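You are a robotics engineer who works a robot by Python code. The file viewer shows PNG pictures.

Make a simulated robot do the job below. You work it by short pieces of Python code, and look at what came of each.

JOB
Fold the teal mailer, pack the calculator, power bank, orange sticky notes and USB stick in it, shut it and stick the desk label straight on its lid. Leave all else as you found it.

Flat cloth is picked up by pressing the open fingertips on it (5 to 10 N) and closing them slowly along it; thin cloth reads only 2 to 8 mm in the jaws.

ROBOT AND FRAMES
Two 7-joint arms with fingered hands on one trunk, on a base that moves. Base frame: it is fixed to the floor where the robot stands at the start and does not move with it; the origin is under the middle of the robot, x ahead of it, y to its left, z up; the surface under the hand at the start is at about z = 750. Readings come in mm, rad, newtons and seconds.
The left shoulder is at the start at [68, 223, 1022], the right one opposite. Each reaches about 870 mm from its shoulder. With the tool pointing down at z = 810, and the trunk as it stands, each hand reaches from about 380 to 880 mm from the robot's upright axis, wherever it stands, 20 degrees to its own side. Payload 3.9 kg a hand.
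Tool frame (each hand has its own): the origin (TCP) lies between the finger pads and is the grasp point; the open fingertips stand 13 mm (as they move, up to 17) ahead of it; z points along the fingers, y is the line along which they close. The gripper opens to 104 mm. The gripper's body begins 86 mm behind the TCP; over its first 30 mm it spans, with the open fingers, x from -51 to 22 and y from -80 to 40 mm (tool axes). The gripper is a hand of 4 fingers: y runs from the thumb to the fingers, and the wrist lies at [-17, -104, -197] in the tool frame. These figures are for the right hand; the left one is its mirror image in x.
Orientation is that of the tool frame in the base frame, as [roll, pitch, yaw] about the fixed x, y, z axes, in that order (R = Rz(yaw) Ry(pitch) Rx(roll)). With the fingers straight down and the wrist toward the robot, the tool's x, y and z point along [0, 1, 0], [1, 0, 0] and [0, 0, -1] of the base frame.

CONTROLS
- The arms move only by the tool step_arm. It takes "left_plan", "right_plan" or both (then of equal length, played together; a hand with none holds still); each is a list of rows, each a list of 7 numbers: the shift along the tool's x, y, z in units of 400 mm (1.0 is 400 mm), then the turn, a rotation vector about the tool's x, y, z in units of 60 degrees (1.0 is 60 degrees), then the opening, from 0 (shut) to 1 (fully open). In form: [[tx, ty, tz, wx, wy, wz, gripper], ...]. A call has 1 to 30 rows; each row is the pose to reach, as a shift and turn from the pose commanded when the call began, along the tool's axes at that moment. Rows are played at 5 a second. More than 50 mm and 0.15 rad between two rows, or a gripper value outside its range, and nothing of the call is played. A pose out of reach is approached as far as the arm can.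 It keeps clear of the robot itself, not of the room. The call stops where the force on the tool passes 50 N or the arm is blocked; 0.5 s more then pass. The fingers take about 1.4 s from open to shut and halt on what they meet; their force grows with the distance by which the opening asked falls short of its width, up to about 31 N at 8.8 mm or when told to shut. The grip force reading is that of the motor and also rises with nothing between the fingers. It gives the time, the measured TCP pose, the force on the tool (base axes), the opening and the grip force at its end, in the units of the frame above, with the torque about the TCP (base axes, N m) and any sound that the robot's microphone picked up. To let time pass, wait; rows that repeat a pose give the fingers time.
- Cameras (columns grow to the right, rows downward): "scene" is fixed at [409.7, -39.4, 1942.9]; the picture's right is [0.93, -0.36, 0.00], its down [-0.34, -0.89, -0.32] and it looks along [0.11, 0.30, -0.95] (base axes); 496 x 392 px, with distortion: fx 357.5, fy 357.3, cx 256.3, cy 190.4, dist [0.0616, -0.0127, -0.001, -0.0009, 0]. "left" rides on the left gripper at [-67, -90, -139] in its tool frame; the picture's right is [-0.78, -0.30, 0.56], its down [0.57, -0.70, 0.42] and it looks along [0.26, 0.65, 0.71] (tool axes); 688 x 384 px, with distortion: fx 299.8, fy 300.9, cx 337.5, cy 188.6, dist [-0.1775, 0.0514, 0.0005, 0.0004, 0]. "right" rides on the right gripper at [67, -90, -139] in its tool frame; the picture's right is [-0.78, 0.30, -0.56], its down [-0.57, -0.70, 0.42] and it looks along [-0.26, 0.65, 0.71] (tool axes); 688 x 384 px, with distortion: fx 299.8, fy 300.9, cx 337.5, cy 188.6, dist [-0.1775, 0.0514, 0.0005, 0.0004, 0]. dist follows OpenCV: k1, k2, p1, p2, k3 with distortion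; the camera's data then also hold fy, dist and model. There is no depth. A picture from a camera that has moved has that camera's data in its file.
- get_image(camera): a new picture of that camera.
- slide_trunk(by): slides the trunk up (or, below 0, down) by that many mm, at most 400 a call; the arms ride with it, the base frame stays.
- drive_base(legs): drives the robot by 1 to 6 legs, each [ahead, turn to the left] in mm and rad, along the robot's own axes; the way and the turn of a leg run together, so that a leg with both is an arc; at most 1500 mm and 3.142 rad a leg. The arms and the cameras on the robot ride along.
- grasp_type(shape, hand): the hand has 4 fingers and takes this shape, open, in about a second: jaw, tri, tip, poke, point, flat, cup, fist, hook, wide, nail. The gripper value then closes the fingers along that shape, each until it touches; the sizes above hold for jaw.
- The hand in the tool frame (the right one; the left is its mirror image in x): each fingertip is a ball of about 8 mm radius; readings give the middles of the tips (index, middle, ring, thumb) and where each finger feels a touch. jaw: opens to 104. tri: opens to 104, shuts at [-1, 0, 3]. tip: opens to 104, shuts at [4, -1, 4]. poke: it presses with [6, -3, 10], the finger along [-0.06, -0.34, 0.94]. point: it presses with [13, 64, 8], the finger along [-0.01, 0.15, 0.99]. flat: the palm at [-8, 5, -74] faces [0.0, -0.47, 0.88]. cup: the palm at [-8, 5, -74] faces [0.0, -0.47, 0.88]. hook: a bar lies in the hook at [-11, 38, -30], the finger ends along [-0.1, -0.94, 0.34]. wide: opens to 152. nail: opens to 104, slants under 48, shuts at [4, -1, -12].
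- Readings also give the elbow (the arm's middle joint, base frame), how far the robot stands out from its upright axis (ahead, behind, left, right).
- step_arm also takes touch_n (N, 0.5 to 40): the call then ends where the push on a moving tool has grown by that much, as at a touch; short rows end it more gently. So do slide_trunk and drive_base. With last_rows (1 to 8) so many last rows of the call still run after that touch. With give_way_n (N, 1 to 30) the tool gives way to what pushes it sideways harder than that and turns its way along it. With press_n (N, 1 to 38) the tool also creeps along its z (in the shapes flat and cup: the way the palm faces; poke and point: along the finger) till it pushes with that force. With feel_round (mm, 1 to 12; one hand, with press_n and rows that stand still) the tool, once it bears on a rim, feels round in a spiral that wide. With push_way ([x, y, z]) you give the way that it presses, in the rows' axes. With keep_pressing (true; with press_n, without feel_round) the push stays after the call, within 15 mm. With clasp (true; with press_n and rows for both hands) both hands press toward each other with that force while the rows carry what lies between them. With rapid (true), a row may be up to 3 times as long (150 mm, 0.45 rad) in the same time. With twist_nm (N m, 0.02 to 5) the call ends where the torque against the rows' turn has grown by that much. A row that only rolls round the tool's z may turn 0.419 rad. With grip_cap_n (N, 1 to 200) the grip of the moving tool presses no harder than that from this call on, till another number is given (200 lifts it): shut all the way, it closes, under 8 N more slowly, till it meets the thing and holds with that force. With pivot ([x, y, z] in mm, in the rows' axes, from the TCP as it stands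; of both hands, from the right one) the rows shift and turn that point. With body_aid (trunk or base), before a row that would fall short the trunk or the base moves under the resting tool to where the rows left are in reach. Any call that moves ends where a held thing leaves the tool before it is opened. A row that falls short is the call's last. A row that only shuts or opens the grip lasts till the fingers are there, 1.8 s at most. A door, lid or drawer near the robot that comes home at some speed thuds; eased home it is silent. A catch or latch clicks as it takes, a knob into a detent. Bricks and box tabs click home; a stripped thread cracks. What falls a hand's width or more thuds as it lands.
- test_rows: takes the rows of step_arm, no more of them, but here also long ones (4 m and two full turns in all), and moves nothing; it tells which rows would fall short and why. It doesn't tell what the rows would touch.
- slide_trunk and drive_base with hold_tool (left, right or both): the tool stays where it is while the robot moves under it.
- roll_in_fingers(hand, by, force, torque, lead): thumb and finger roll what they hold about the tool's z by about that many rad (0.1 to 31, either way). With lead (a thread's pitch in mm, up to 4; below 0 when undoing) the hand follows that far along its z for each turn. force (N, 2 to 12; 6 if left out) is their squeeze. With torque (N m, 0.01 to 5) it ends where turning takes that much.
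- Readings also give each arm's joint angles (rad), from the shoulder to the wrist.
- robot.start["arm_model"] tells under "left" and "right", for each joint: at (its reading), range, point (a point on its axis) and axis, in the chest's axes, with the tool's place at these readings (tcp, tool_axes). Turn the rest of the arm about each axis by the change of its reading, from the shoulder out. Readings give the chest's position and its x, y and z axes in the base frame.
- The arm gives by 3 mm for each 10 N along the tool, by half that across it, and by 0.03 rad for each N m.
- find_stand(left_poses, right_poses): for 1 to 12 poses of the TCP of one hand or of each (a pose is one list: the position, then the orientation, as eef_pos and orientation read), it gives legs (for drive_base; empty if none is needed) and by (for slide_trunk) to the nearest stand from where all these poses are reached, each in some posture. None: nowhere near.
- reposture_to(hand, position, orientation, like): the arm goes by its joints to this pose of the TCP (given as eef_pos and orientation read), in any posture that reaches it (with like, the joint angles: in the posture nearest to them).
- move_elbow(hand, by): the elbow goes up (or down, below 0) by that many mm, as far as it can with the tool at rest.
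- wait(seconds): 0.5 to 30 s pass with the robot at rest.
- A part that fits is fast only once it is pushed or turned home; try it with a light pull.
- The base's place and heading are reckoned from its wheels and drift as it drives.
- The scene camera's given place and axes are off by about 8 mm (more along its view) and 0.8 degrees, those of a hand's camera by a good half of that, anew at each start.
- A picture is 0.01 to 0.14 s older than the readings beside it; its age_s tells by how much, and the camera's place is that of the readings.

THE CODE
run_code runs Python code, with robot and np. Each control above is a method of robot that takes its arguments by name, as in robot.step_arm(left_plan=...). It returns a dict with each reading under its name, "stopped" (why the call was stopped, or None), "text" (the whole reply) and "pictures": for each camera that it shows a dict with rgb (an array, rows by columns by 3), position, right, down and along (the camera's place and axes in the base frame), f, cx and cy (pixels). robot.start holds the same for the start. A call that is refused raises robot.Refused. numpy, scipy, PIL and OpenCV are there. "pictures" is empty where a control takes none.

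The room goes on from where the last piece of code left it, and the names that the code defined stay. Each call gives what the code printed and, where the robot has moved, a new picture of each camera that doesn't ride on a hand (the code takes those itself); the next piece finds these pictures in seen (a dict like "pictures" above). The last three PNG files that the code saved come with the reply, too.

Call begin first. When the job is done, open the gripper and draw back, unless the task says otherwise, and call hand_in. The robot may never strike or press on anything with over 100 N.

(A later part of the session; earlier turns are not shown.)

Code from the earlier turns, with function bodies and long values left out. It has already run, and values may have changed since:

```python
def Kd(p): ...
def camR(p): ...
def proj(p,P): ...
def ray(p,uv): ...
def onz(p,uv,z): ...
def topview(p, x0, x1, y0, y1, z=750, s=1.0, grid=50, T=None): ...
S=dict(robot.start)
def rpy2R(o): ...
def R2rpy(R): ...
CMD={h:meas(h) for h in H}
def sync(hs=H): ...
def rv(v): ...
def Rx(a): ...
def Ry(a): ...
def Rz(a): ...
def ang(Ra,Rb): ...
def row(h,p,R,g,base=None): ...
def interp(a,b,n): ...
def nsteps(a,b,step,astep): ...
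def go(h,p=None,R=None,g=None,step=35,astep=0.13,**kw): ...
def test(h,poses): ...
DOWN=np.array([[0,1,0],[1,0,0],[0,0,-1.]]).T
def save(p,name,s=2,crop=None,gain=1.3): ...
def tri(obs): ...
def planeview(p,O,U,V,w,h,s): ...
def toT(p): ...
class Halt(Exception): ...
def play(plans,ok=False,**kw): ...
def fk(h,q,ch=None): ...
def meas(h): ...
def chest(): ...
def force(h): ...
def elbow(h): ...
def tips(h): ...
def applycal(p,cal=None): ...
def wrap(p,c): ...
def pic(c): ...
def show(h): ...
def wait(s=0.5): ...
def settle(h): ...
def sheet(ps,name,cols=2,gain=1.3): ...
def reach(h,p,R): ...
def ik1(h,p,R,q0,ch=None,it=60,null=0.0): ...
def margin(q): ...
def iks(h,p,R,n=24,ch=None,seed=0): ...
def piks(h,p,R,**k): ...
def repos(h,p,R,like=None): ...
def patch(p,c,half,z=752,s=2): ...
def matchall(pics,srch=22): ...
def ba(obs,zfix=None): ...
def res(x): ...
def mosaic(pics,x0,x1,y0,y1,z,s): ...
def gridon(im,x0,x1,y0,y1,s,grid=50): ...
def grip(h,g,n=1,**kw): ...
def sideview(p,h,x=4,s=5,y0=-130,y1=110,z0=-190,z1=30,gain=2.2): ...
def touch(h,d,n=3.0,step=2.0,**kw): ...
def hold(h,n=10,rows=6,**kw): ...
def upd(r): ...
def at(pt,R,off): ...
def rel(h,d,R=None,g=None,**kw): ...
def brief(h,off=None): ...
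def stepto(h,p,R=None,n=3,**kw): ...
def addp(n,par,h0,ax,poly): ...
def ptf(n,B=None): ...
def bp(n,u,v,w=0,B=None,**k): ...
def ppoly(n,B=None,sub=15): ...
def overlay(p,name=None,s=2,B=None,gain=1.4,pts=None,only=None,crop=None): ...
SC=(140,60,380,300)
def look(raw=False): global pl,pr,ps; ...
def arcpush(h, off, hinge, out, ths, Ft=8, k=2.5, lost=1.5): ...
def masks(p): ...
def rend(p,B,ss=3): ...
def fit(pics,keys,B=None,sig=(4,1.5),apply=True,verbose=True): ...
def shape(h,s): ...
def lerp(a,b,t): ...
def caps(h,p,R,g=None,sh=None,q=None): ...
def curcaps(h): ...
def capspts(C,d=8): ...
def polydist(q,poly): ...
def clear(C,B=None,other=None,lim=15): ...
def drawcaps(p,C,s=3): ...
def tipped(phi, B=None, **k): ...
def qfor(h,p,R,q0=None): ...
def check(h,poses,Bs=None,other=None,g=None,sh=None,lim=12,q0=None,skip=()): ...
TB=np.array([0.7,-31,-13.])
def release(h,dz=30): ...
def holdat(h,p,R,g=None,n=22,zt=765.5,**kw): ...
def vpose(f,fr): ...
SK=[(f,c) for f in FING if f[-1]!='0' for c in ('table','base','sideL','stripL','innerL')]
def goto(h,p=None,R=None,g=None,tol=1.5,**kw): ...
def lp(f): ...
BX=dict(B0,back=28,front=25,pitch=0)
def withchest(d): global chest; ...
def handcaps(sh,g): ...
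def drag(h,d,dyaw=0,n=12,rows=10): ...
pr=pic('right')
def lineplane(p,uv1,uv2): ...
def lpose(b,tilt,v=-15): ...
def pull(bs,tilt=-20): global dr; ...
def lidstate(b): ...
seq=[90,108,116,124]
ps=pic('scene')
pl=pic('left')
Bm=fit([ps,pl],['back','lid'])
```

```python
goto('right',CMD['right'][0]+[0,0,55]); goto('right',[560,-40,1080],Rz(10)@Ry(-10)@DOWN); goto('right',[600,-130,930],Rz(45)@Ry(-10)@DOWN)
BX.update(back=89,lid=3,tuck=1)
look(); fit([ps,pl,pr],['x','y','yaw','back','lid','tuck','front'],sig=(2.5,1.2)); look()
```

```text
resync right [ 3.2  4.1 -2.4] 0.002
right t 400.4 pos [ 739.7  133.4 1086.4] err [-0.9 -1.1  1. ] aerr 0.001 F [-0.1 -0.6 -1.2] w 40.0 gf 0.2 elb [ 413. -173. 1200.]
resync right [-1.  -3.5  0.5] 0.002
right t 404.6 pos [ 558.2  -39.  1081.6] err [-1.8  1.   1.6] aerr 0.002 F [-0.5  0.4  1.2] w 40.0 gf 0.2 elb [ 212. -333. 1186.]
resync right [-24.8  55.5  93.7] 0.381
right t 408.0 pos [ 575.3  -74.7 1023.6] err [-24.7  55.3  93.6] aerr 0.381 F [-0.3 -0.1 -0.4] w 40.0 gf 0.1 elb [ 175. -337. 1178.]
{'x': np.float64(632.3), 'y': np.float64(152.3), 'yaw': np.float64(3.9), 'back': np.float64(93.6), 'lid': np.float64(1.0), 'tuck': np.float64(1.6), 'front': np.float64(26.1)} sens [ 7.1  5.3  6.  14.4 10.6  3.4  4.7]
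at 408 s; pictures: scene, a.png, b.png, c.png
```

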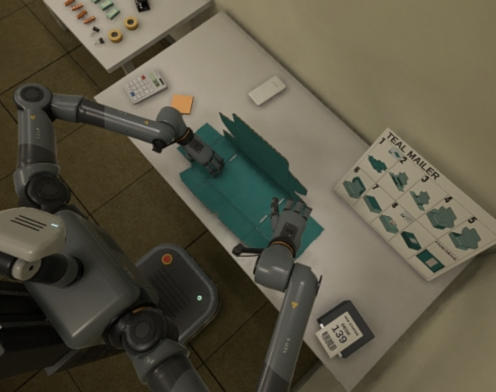

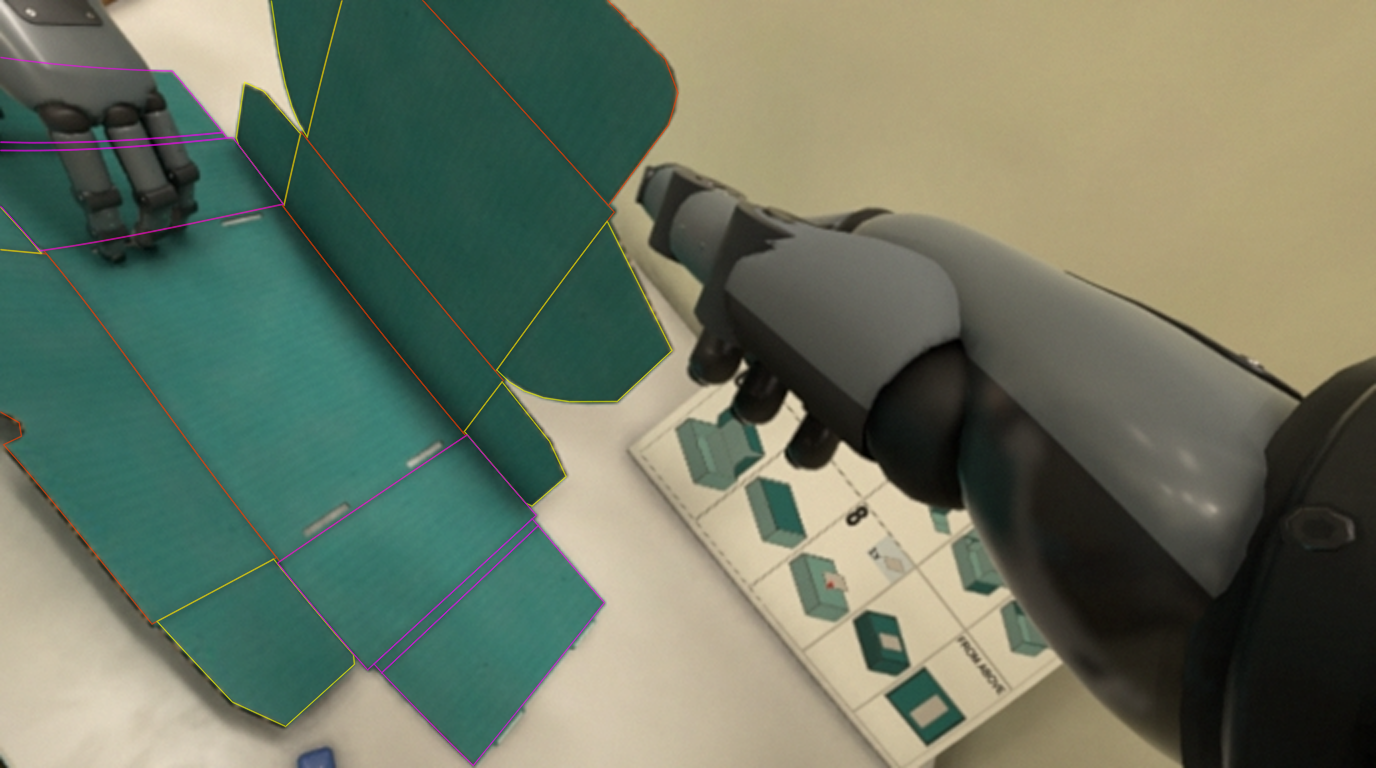

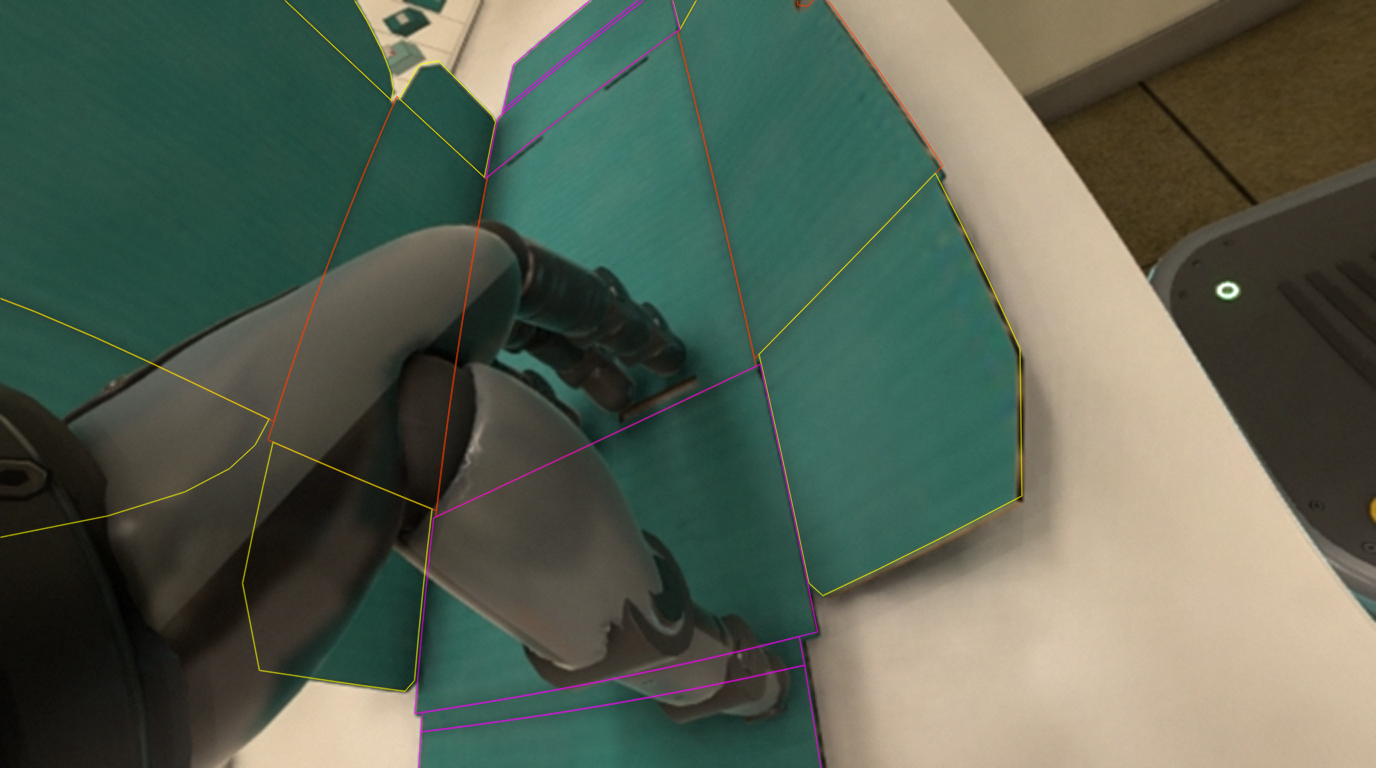

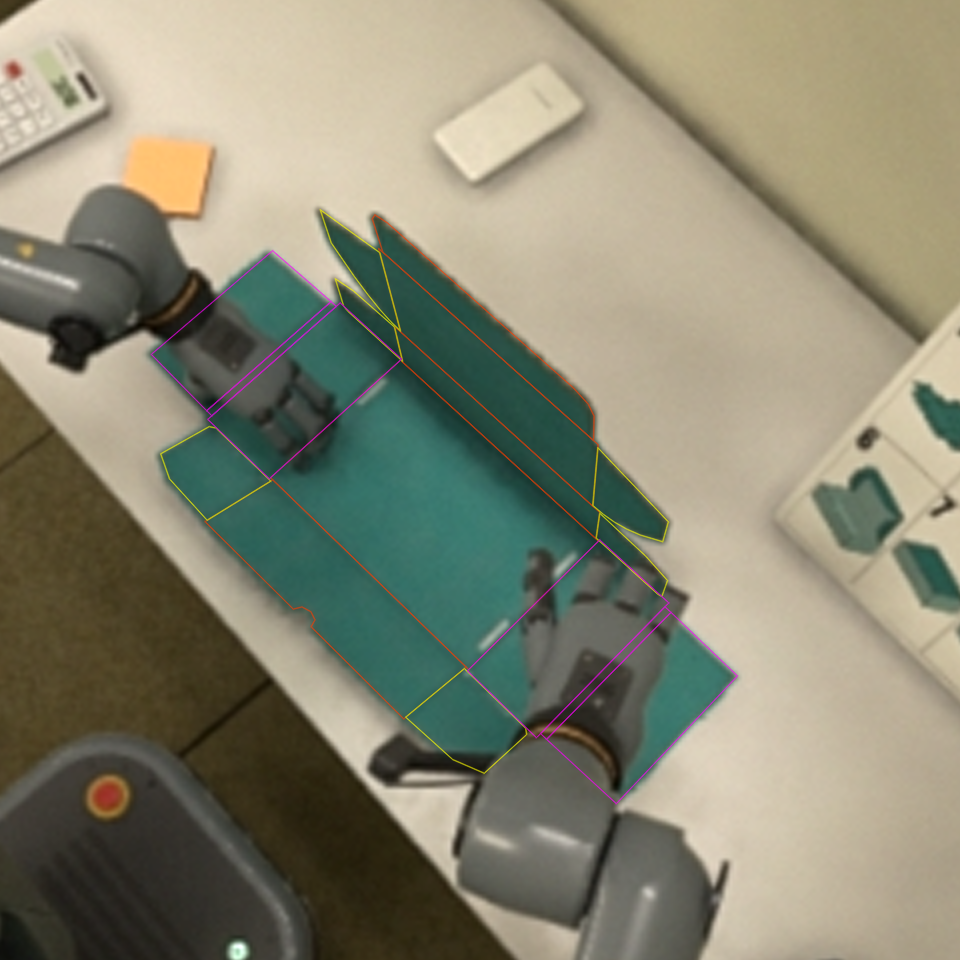

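```python
def goto(h,p=None,R=None,g=None,**kw):
    p=CMD[h][0].copy() if p is None else np.array(p,float); R=CMD[h][1] if R is None else R
    kw.setdefault('verbose',False)
    go(h,p,R,g,**kw); wait(0.5)
    pm,Rm=meas(h)
    if (np.linalg.norm(pm-p)>3.5 or ang(Rm,R)>0.02) and np.linalg.norm(force(h))<2.5:
        e=(pm-p).round(1); sync([h]); go(h,p,R,g,verbose=False); wait(0.5); pm,Rm=meas(h)
        if np.linalg.norm(pm-p)>5 or ang(Rm,R)>0.03:
            show(h); print(S[h+'_joint angles']); sync([h]); raise Halt('fell short')
        print('resync',h,e)
sync(['right'])
B0=dict(BX)
def fst(f): return dict(B0,front=f)
RL=Rz(-72)@DOWN; pL=bp('base',0,55); pL[2]=765
qL=check('left',[(pL,RL)],fst(118),g=1.0,lim=20,skip=SK); CL=caps('left',pL,RL,1.0,'jaw',qL)
RN=Rz(4)@Ry(-5)@DOWN
def fpose(f,v=-50): return at(bp('front',-149,v,-11,B=fst(f)),RN,TB),RN
seq=[26,45,70,90,105,118]
check('right',[fpose(f) for f in seq],[fst(f) for f in seq],CL,g=0.44,sh='nail',lim=20)
```

```text
0 [629. 207. 765.] ik 0 m 0.63 [(16, 'thumb0', 'front'), (19, 'palm', 'lid')]
0 [521.  94. 762.] ik 0 m 0.24 [(-1, 'thumb1', 'front'), (-1, 'thumb2', 'front'), (4, 'thumb0', 'front'), (11, 'index2', 'front'), (13, 'thumb2', 'table'), (15, 'index2', 'base'), (15, 'middle1', 'front')]
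1 [531.  95. 782.] ik 0 m 0.25 [(-1, 'thumb2', 'front'), (4, 'thumb1', 'front'), (5, 'thumb0', 'front'), (20, 'middle1', 'front')]
2 [553.  96. 802.] ik 0 m 0.31 [(-1, 'thumb2', 'front'), (11, 'thumb0', 'front'), (11, 'thumb1', 'front'), (18, 'middle2', 'front'), (19, 'middle1', 'front')]
3 [575.  98. 810.] ik 0 m 0.38 [(-1, 'thumb2', 'front'), (15, 'middle1', 'front'), (15, 'middle2', 'front'), (16, 'thumb0', 'front'), (16, 'thumb1', 'front'), (18, 'ring1', 'front'), (19, 'ring2', 'front')]
4 [593.  99. 810.] ik 0 m 0.45 [(-1, 'thumb2', 'front'), (14, 'middle1', 'front'), (15, 'middle2', 'front'), (17, 'thumb1', 'front'), (18, 'ring1', 'front'), (19, 'ring2', 'front')]
5 [608. 100. 807.] ik 0 m 0.50 [(-1, 'thumb2', 'front'), (14, 'middle1', 'front'), (15, 'middle2', 'front'), (17, 'thumb1', 'front'), (19, 'ring1', 'front'), (20, 'ring2', 'front')]
at 408 s; pictures: none, as the robot has not moved
```

```python
release('left',35); holdat('left',pL,RL,1.0,28)
goto('right',[520,40,930],RN); shape('right','nail'); grip('right',0.44,4,verbose=False)
ps=pic('scene'); pl=pic('left'); pr=pic('right'); fit([ps,pl,pr],['x','y','yaw','front'],sig=(2.5,1.2)); B0=dict(BX)
p0,_=fpose(25,-45)
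goto('right',p0+[-32,0,60],RN); go('right',p0+[-32,0,2],step=15); go('right',p0+[-3,0,0],step=6); brief('right',TB)
def fold(h,pose,angs,off=None,step=6):
    for f in angs:
        go(h,*pose(f),step=step,verbose=False); print(f,end=' '); brief(h,off)
fold('right',lambda f:fpose(f,-45),[30,40,50,60,70,80,90,100],TB)
BX['front']=98; look()
```

```text
STOPPED: stopped in row 8 (left hand): the force on the tool changed by as much as was asked; the commanded pose now lies on the row's line, as far along as the tool got
left t 416.3 pos [627.9 206.6 762.8] err [0. 0. 0.] aerr 0.000 F [-5.7  6.6 29. ] w 91.7 gf 0.0 elb [ 372.  570. 1017.]
  touch [None, [6.7, 61.9, 12.3], None, [-2.3, -67.6, 6.6]]
{'x': np.float64(632.3), 'y': np.float64(151.1), 'yaw': np.float64(4.0), 'front': np.float64(23.0)} sens [8.7 5.8 5.8 5.1]
resync right [-0.7  1.5  3.5]
right t 430.0 pos [486.7  95.8 761.5] err [-1.7 -1.7 -1.3] aerr 0.006 F [-0.4  0.1  1.1] w 45.4 gf 0.0 elb [ 395. -251. 1072.]
right t 432.0 pos [515.8  95.6 756.9] err [-1.6 -2.  -3.9] aerr 0.006 F [-0.2  0.7 -0.2] w 45.6 gf 0.0 elb [ 394. -249. 1072.]
   [483.9  94.3 767.2] F [-0.2  0.7 -0.2] tips [9.3, 29.6, -12.1] [1.2, -31.1, -13.8] touch None
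30    [489.4  94.1 772.6] F [-0.3 -1.1  0.3] tips [9.3, 29.6, -12.1] [1.0, -32.2, -12.7] touch [None, None, None, [0.7, -28.5, -20.5]]
40    [494.4  95.3 783.4] F [-1.5 -0.5 -3.1] tips [9.3, 29.6, -12.1] [-0.4, -31.6, -13.3] touch [None, None, None, [0.5, -26.5, -17.8]]
50    [501.4  96.5 792.2] F [-1.3 -0.4 -4. ] tips [9.3, 29.6, -12.1] [-0.4, -31.6, -13.3] touch [None, None, None, [-0.6, -26.0, -17.4]]
60    [510.2  96.1 800.8] F [-2.6 -1.  -4.4] tips [9.3, 29.6, -12.1] [-0.4, -31.6, -13.3] touch [None, None, None, [0.5, -25.4, -15.7]]
70    [519.2  95.9 806.2] F [-3.  -1.8 -2.9] tips [9.3, 29.6, -12.1] [1.2, -31.6, -13.5] touch [None, None, None, [1.1, -24.9, -15.4]]
80    [530.1  97.4 812.8] F [-3.8 -1.1 -2.4] tips [9.3, 29.6, -12.1] [-0.1, -33.2, -13.3] touch [None, None, None, [0.1, -26.4, -14.0]]
90    [541.7  97.6 815.9] F [-2.9 -1.6 -1.9] tips [9.3, 29.6, -12.1] [-0.4, -30.4, -13.3] touch [None, None, None, [0.2, -25.0, -11.7]]
100    [553.2  99.6 816.6] F [-3.  -0.6 -0.3] tips [9.3, 29.6, -12.1] [0.1, -31.7, -13.4] touch [None, None, None, [-3.3, -26.0, -7.0]]
at 440 s; pictures: scene, a.png, b.png, c.png
```

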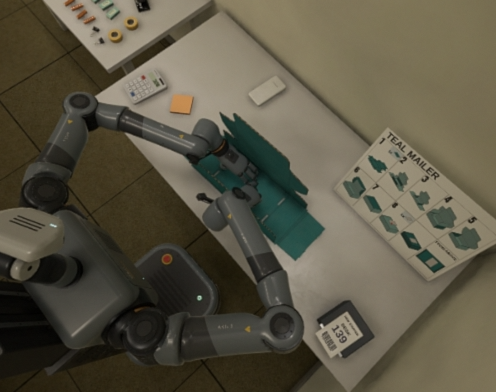

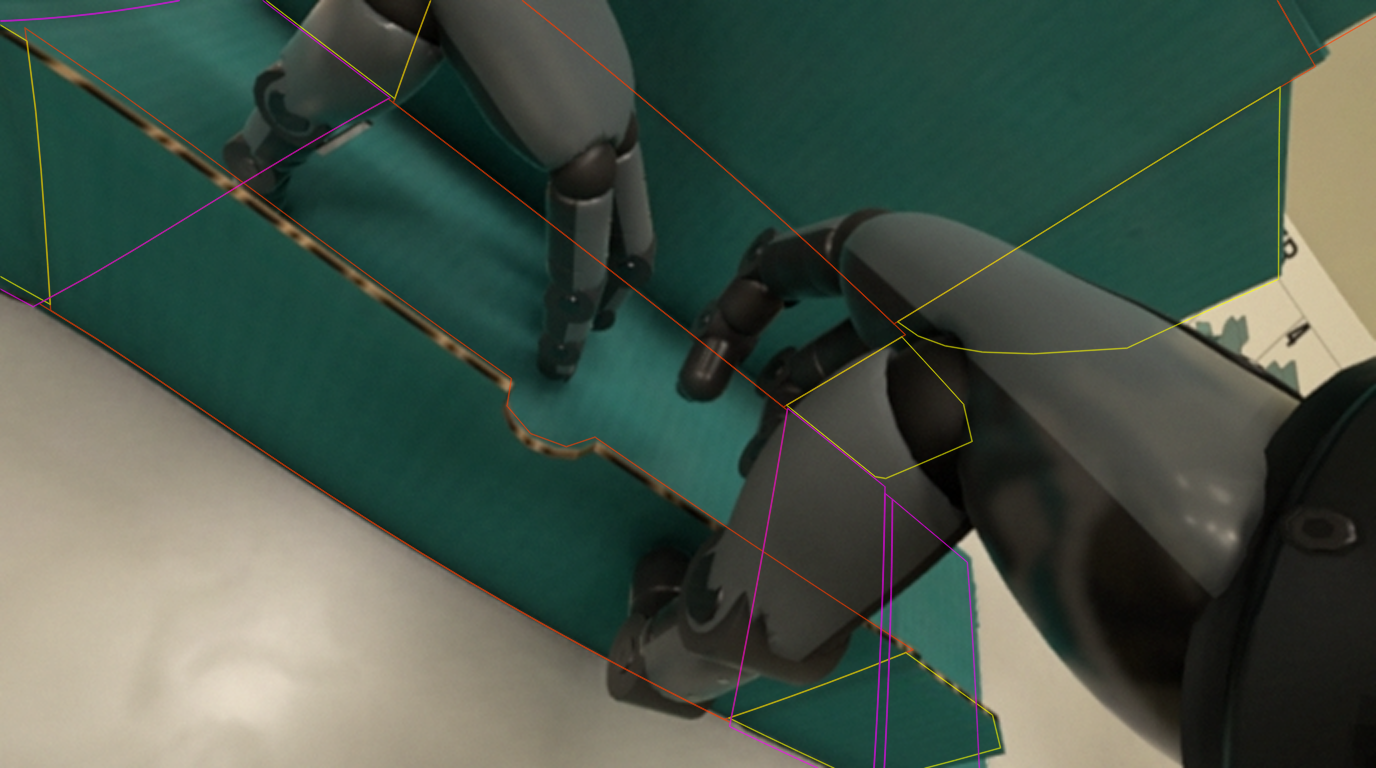

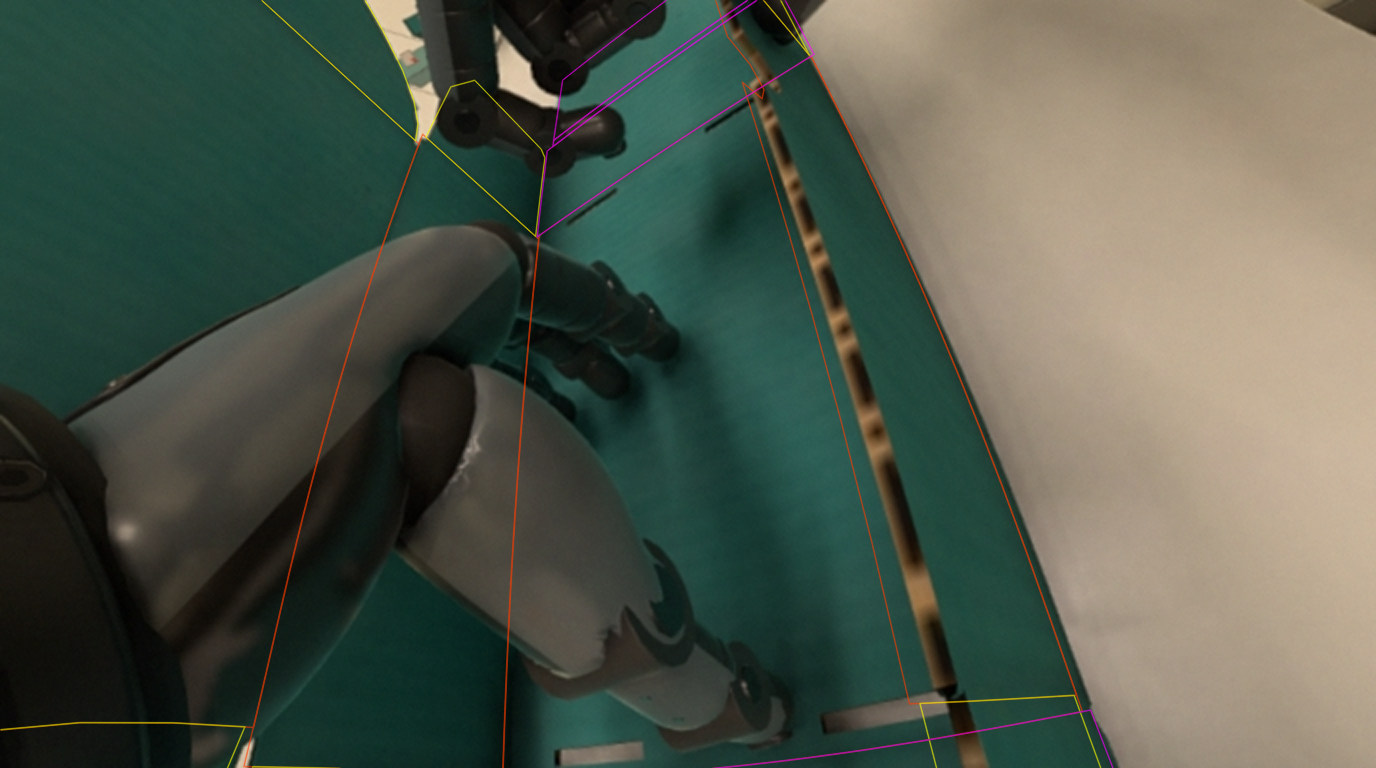

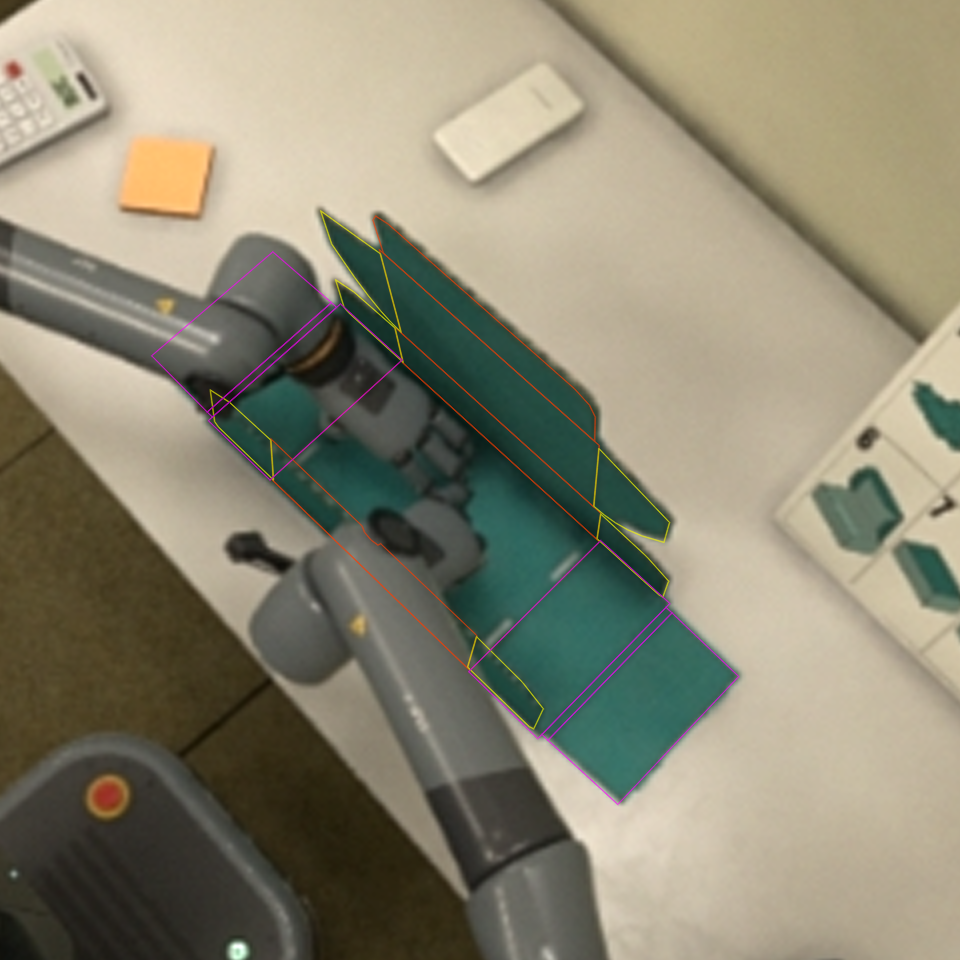

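```python
fold('right',lambda f:fpose(f,-45),[108,114,120],TB); wait(0.5)
BX['front']=116; pl=pic('left'); overlay(pl,'a.png')
fold('right',lambda f:fpose(f,-45),[105,90,76],TB); wait(0.5)
BX['front']=87; pl=pic('left'); overlay(pl,'b.png'); pr=pic('right'); overlay(pr,'c.png')
```

```text
108    [562.4 100.2 815.8] F [-3.7 -0.4  0. ] tips [9.3, 29.6, -12.1] [1.5, -32.7, -12.4] touch [None, None, None, [-4.1, -24.7, -4.0]]
114    [569.7 101.6 815.5] F [-3.8 -1.3  0.8] tips [9.3, 29.6, -12.1] [-0.3, -32.3, -12.8] touch [None, None, None, [-4.8, -25.7, -4.8]]
120    [576.  100.1 814.1] F [-4.  -1.   0.5] tips [9.3, 29.6, -12.1] [1.1, -32.2, -13.4] touch [None, None, None, [-4.4, -24.9, -5.2]]
105    [559.5  98.5 817.4] F [-1.4  1.5 -0.2] tips [9.3, 29.6, -12.1] [-0.1, -30.5, -12.7] touch [None, None, None, [-5.3, -25.0, -4.4]]
90    [544.2  99.2 817. ] F [-0.5  0.1 -0.5] tips [9.3, 29.6, -12.1] [1.2, -32.5, -13.3] touch None
76    [527.4  97.1 812.4] F [-0.2  0.2  0.3] tips [9.3, 29.6, -12.1] [1.2, -32.5, -13.3] touch None
at 451 s; pictures: scene, a.png, b.png, c.png
```

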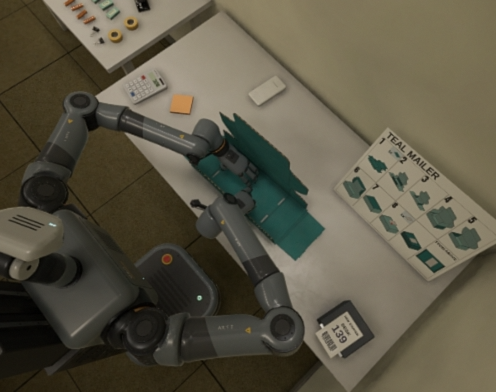

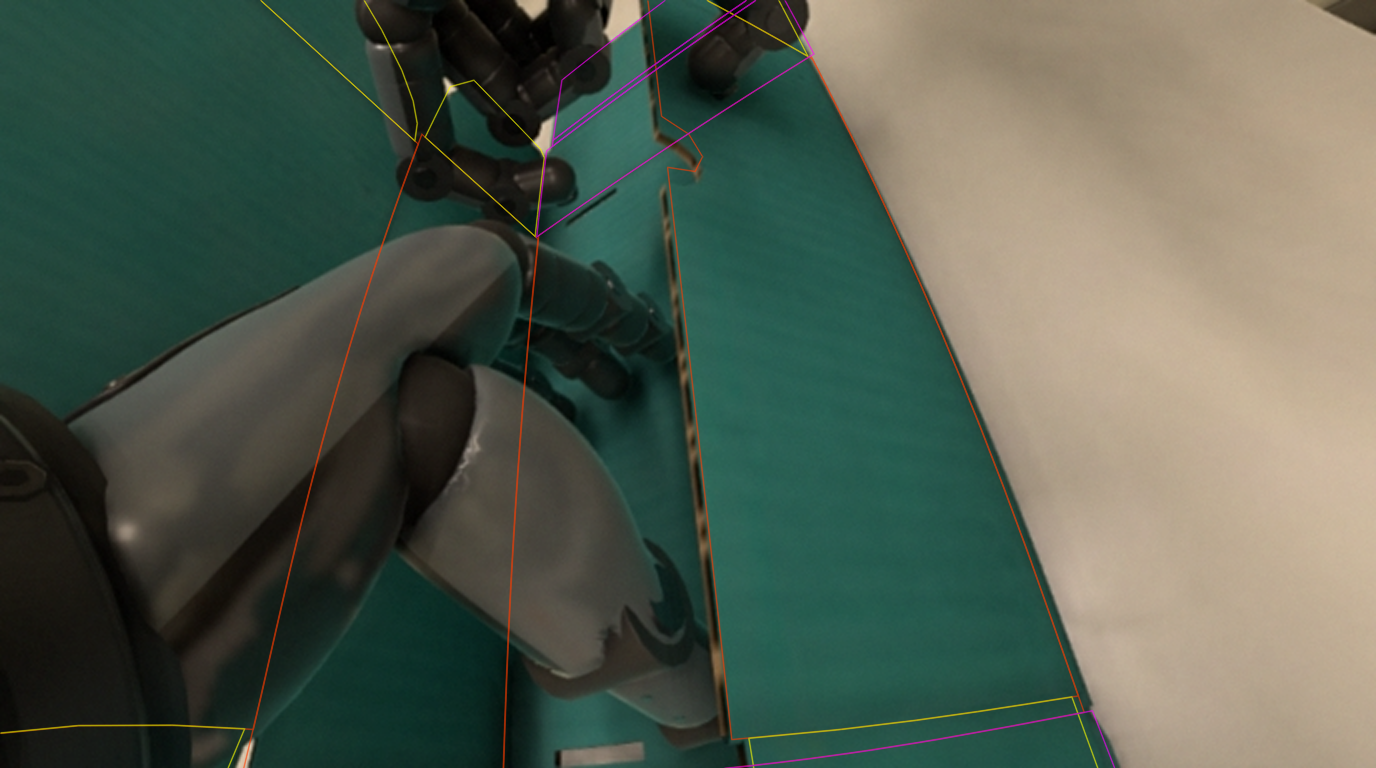

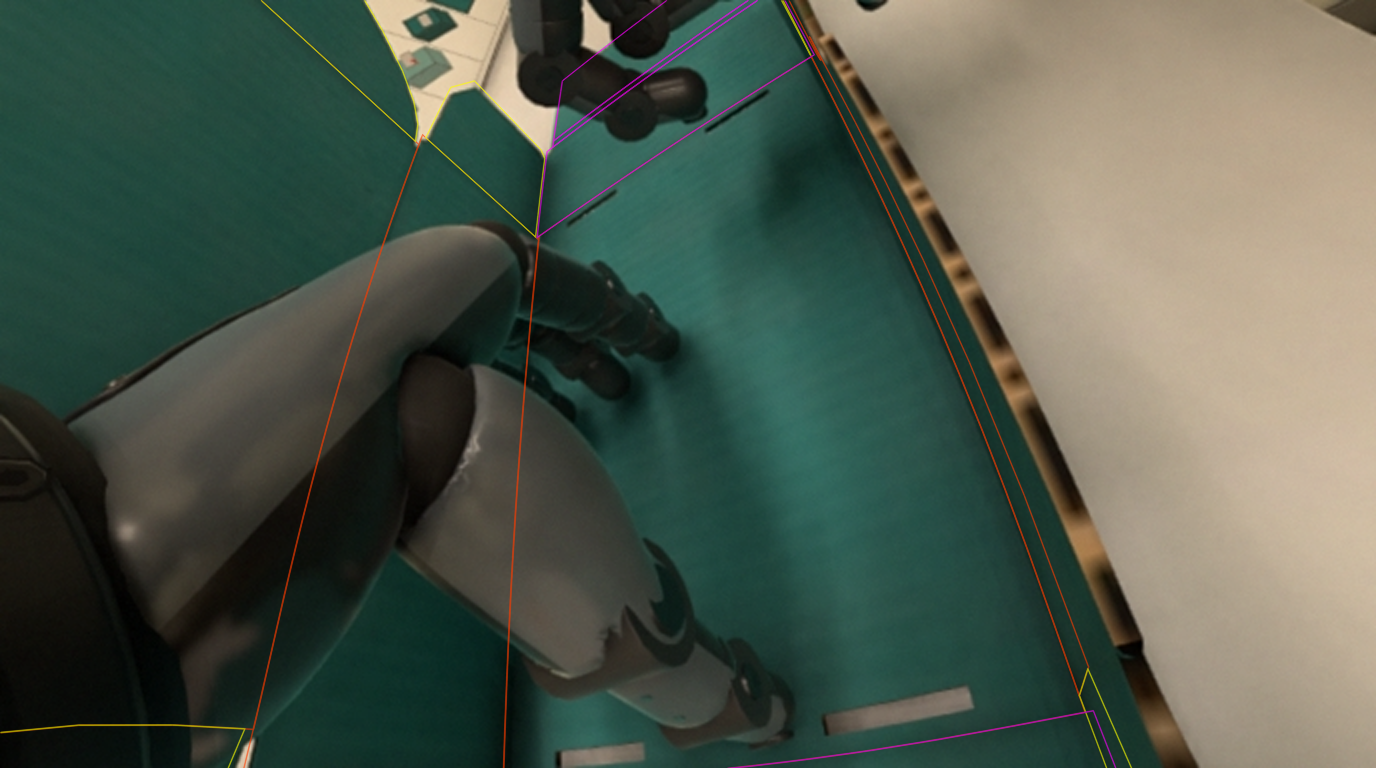

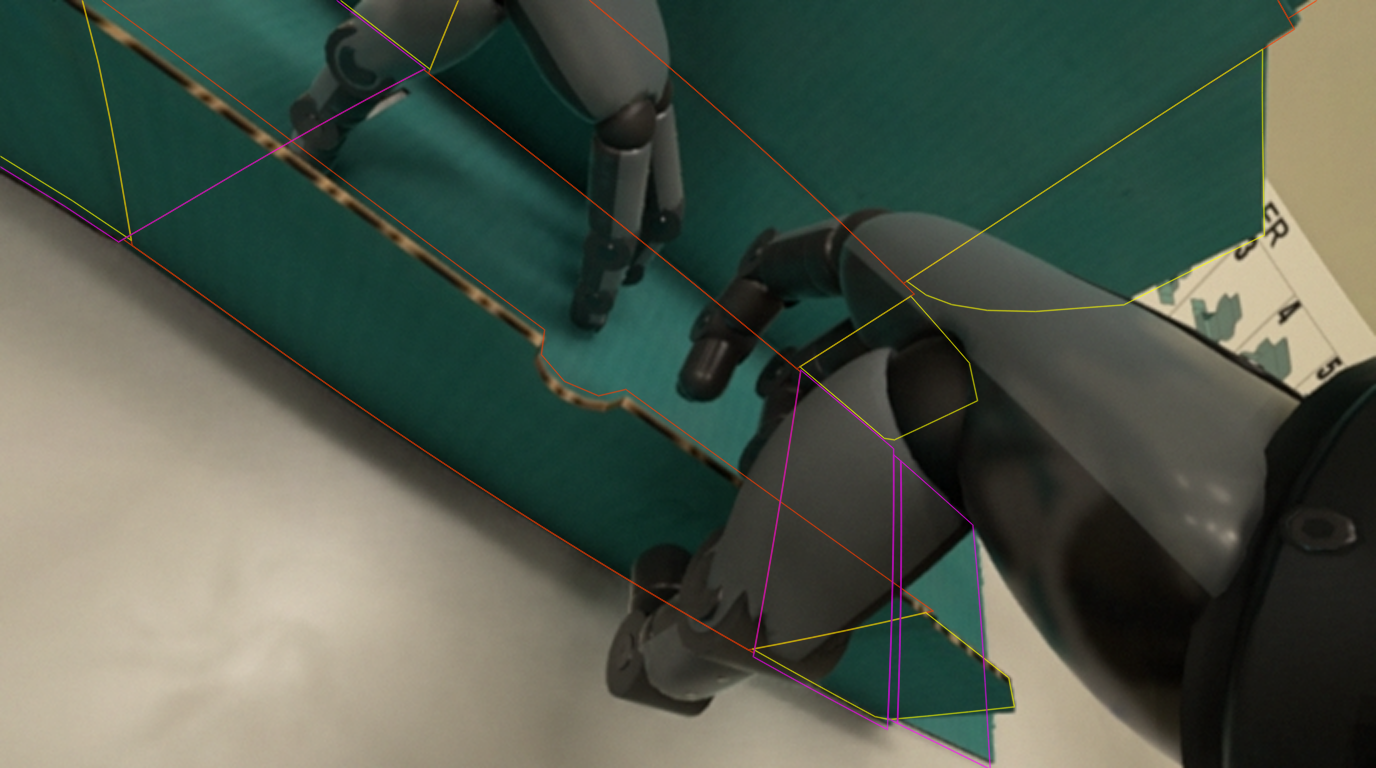

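```python
BX['front']=86
goto('right',CMD['right'][0]+[-8,0,70],step=15)
B0=dict(BX)
def solve_touch(h,p,R,d,B,names,g=None,sh=None):
    # shift p along d until the hand model just touches the named panels
    d=np.array(d,float); p=np.array(p,float)
    for it in range(12):
        c=[c for c in clear(caps(h,p,R,g,sh),B,lim=400) if c[2] in names][0]
        if abs(c[0])<1: break
        p=p+d*c[0]
    return p,c
RB=Rz(4)@Ry(-20)@DOWN
def bpose(b):
    B=dict(B0,back=b,lid=-2); return at(bp('lid',205,-50,9,B=B),RB,np.array([10,52,-13.])),RB
seq=[93,80,70,60]
check('right',[bpose(b) for b in seq],[dict(B0,back=b,lid=-2) for b in seq],curcaps('left'),lim=15)
```

```text
0 [660.  93. 846.] ik 0 m 0.30 [(-6, 'index0', 'lid'), (-5, 'index1', 'lid'), (1, 'index2', 'lid')]
1 [688.  95. 846.] ik 0 m 0.34 [(0, 'index0', 'lid'), (0, 'index1', 'lid'), (1, 'index2', 'lid')]
2 [709.  96. 841.] ik 0 m 0.35 [(0, 'index1', 'lid'), (1, 'index2', 'lid'), (5, 'index0', 'lid')]
3 [729.  98. 833.] ik 0 m 0.36 [(0, 'index1', 'lid'), (1, 'index2', 'lid'), (9, 'index0', 'lid')]
at 455 s; pictures: scene
```

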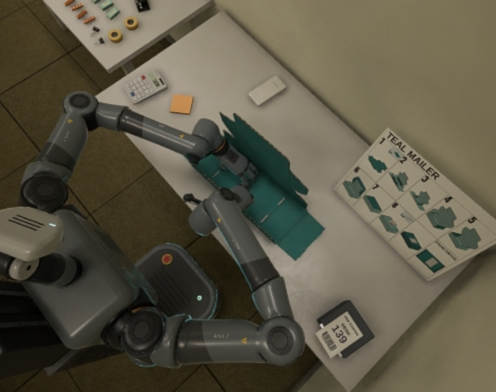

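```python
p,R=bpose(93); go('right',[600,93,885],R,verbose=False); goto('right',p+[-20,0,8],R)
fold('right',bpose,[88,78,66],step=8); wait(0.5)
ps=pic('scene'); pl=pic('left'); BX.update(back=66); fit([ps,pl],['back','lid'],sig=(2.5,1.2))
fold('right',bpose,[80,93],step=8); goto('right',p+[-25,0,15]); wait(1)
ps=pic('scene'); pl=pic('left'); BX.update(back=88,lid=0); fit([ps,pl],['back','lid'],sig=(2.5,1.2)); look()
```

```text
resync right [-0.3 -3.2 -3.7]
88    [670.4  94.6 846.4] F [-0.4 -0.5 -0.7] tips [9.3, 29.6, -12.1] [1.2, -32.5, -13.3] touch None
78    [693.   96.3 846.2] F [-0.3 -0.5  0. ] tips [9.3, 28.9, -12.3] [1.2, -32.5, -13.3] touch None
66    [717.2  98.4 838.7] F [-0.7  0.2 -0.2] tips [9.3, 28.9, -12.3] [1.2, -32.5, -13.3] touch [[11.0, 50.4, -12.2], None, None, None]
{'back': np.float64(70.8), 'lid': np.float64(-3.1)} sens [10.7  8. ]
80    [687.4  95.9 844.6] F [-0.6 -0.4  0.6] tips [9.3, 28.9, -12.3] [1.2, -32.5, -13.3] touch None
93    [660.7  93.8 844.4] F [ 0.6  0.4 -1.1] tips [9.3, 28.9, -12.3] [1.2, -32.5, -13.3] touch None
{'back': np.float64(75.7), 'lid': np.float64(-0.8)} sens [9.5 6.8]
at 475 s; pictures: scene, a.png, b.png, c.png
```

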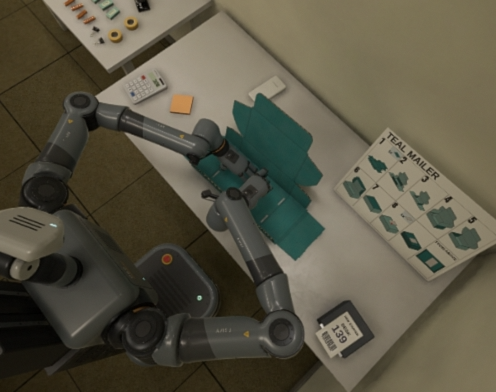

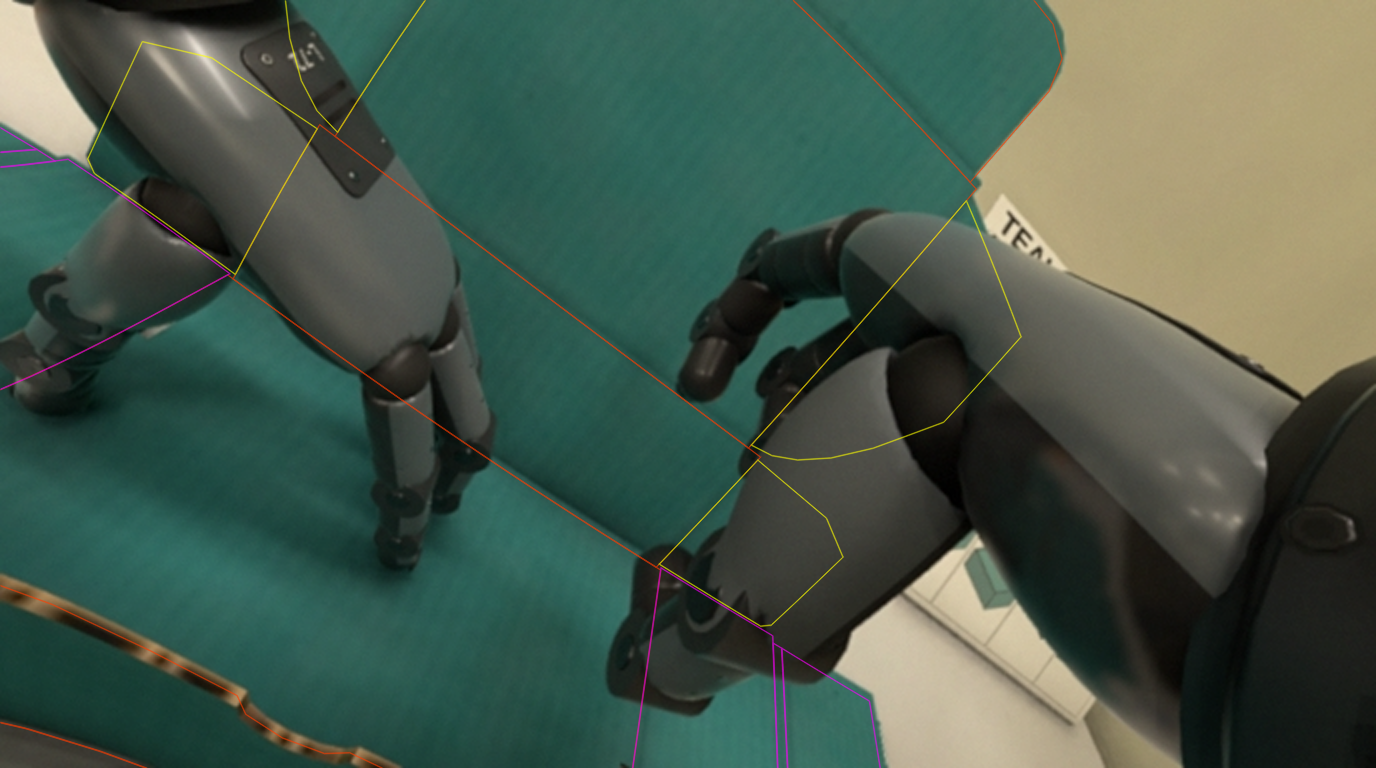

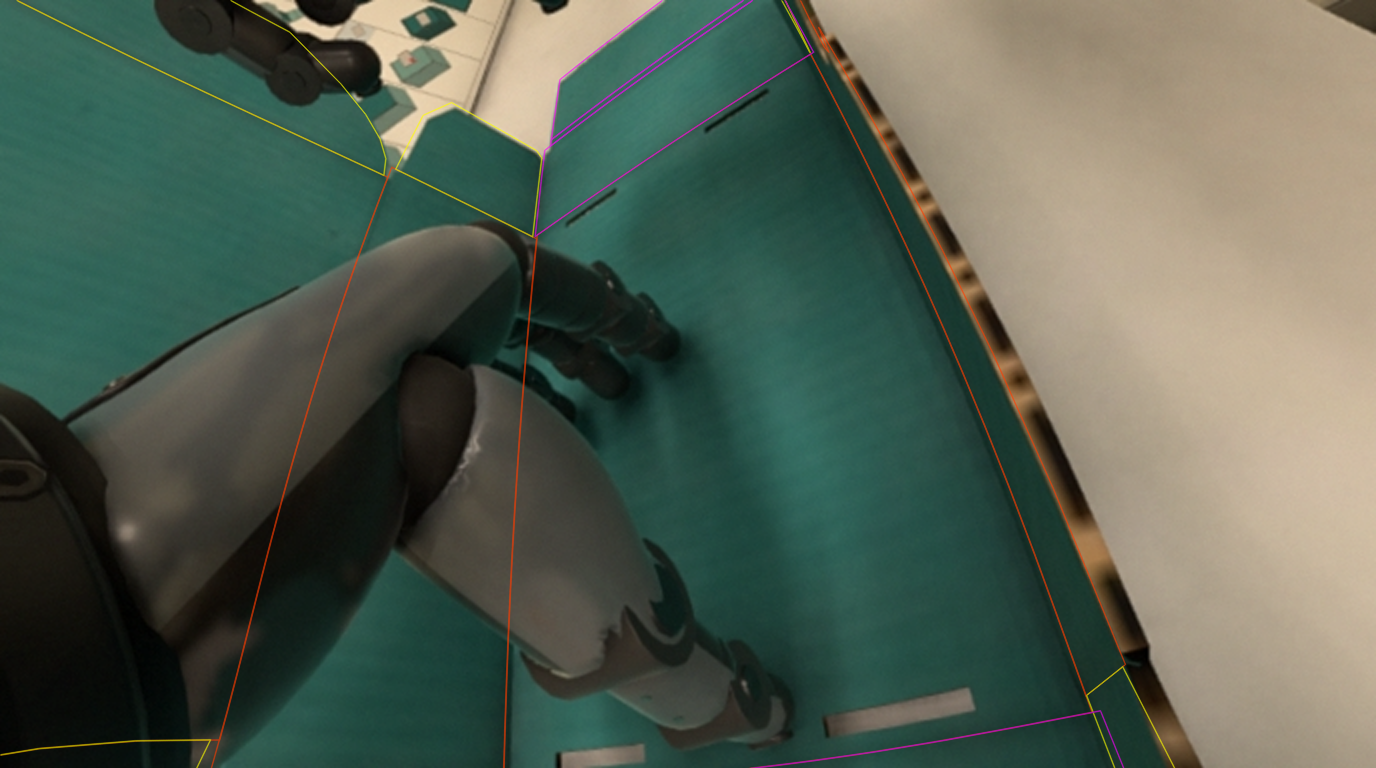

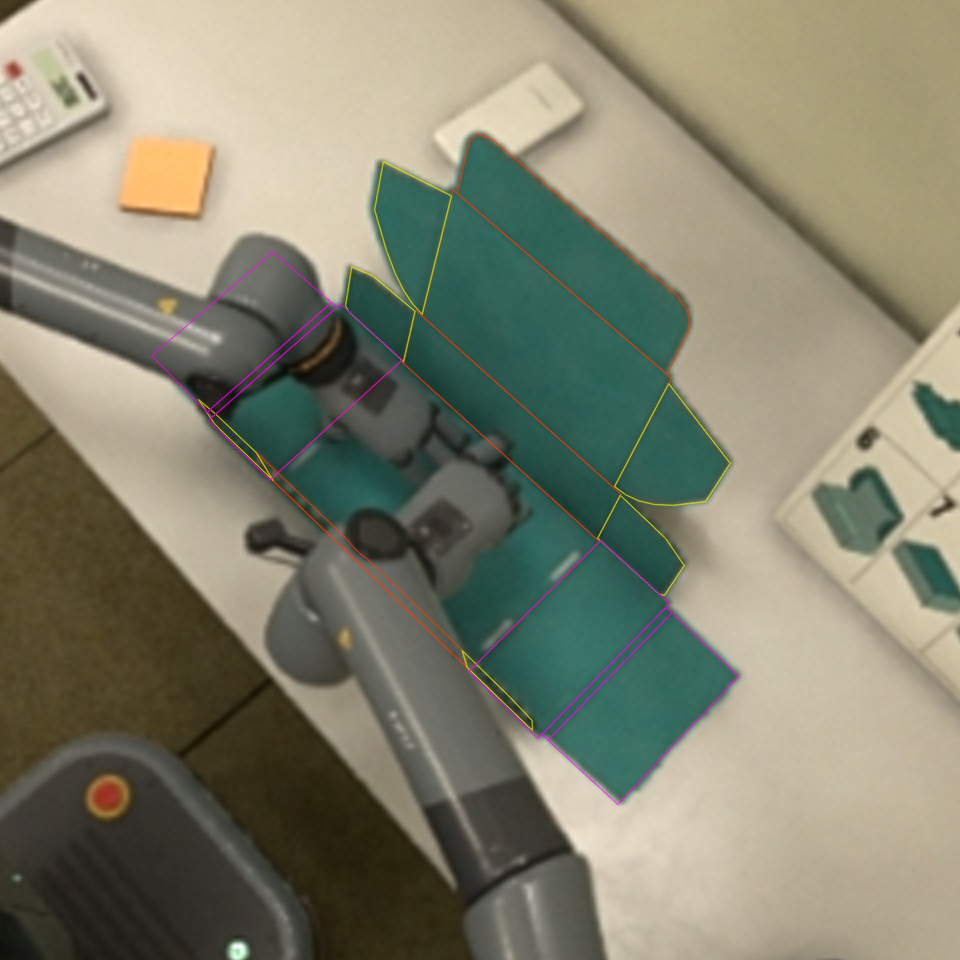

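```python
goto('right',[600,60,960]); goto('right',[660,120,1110],Rz(6)@Ry(-18)@DOWN); shape('right','hook')
B0=dict(BX,lid=3,tuck=1); dr=3
p,R=lpose(66,-18)
check('right',[(p+[0,0,70],R),(p+[0,0,8],R)],BX,curcaps('left'),lim=20)
print(clear(curcaps('left'),lidstate(92),lim=20)[-4:])
goto('right',p+[0,0,80],R); go('right',p+[0,0,10],R,step=10)
pull([72,78,84,90],-18); wait(0.5)
ps=pic('scene'); pl=pic('left'); fit([ps,pl],['back'],sig=(2.5,1.2))
pull([82,74],-18); goto('right',CMD['right'][0]+[0,0,55])
ps=pic('scene'); pl=pic('left'); BX.update(back=84,lid=0); fit([ps,pl],['back','lid'],sig=(2.5,1.2)); overlay(ps,'c.png',s=4,crop=SC);
```

```text
0 [ 809.  137. 1073.] ik 0 m 0.67 []
1 [ 809.  137. 1011.] ik 0 m 0.80 [(6, 'thumb0', 'tuck'), (10, 'thumb1', 'tuck'), (18, 'thumb2', 'tuck')]
[(15, 'thumb1', 'table'), (16, 'ring1', 'base'), (18, 'ring1', 'table'), (20, 'thumb1', 'sideL')]
right t 488.1 pos [ 809.5  140.4 1013.4] err [0.1 3.  0.1] aerr 0.002 F [-0.4  0.  -0.6] w 40.1 gf 0.0 elb [ 437. -157. 1152.]
72 dr 3.0 Fr 0.8 Ft -0.1 [ 0.9  2.  -0.1] None L [-1.2  3.2 28.1]
78 dr 3.0 Fr 0.1 Ft -0.1 [ 0.4  1.4 -1.1] None L [-1.5  3.6 28.2]
84 dr 3.0 Fr 1.2 Ft 0.2 [1.4 2.1 0.2] None L [-2.7  3.5 28.5]
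90 dr 3.0 Fr 0.4 Ft -0.2 [0.8 2.  0.6] None L [-1.   2.9 27.6]
{'back': np.float64(89.7)} sens [9.6]
82 dr 3.0 Fr -0.3 Ft 0.2 [ 0.9  3.  -1.7] None L [-2.1  4.2 27.4]
74 dr 3.0 Fr -0.2 Ft 0.7 [ 0.8  3.2 -0.4] None L [-1.2  2.8 27.5]
{'back': np.float64(89.9), 'lid': np.float64(1.9)} sens [8.6 5.8]
at 501 s; pictures: scene, c.png
```

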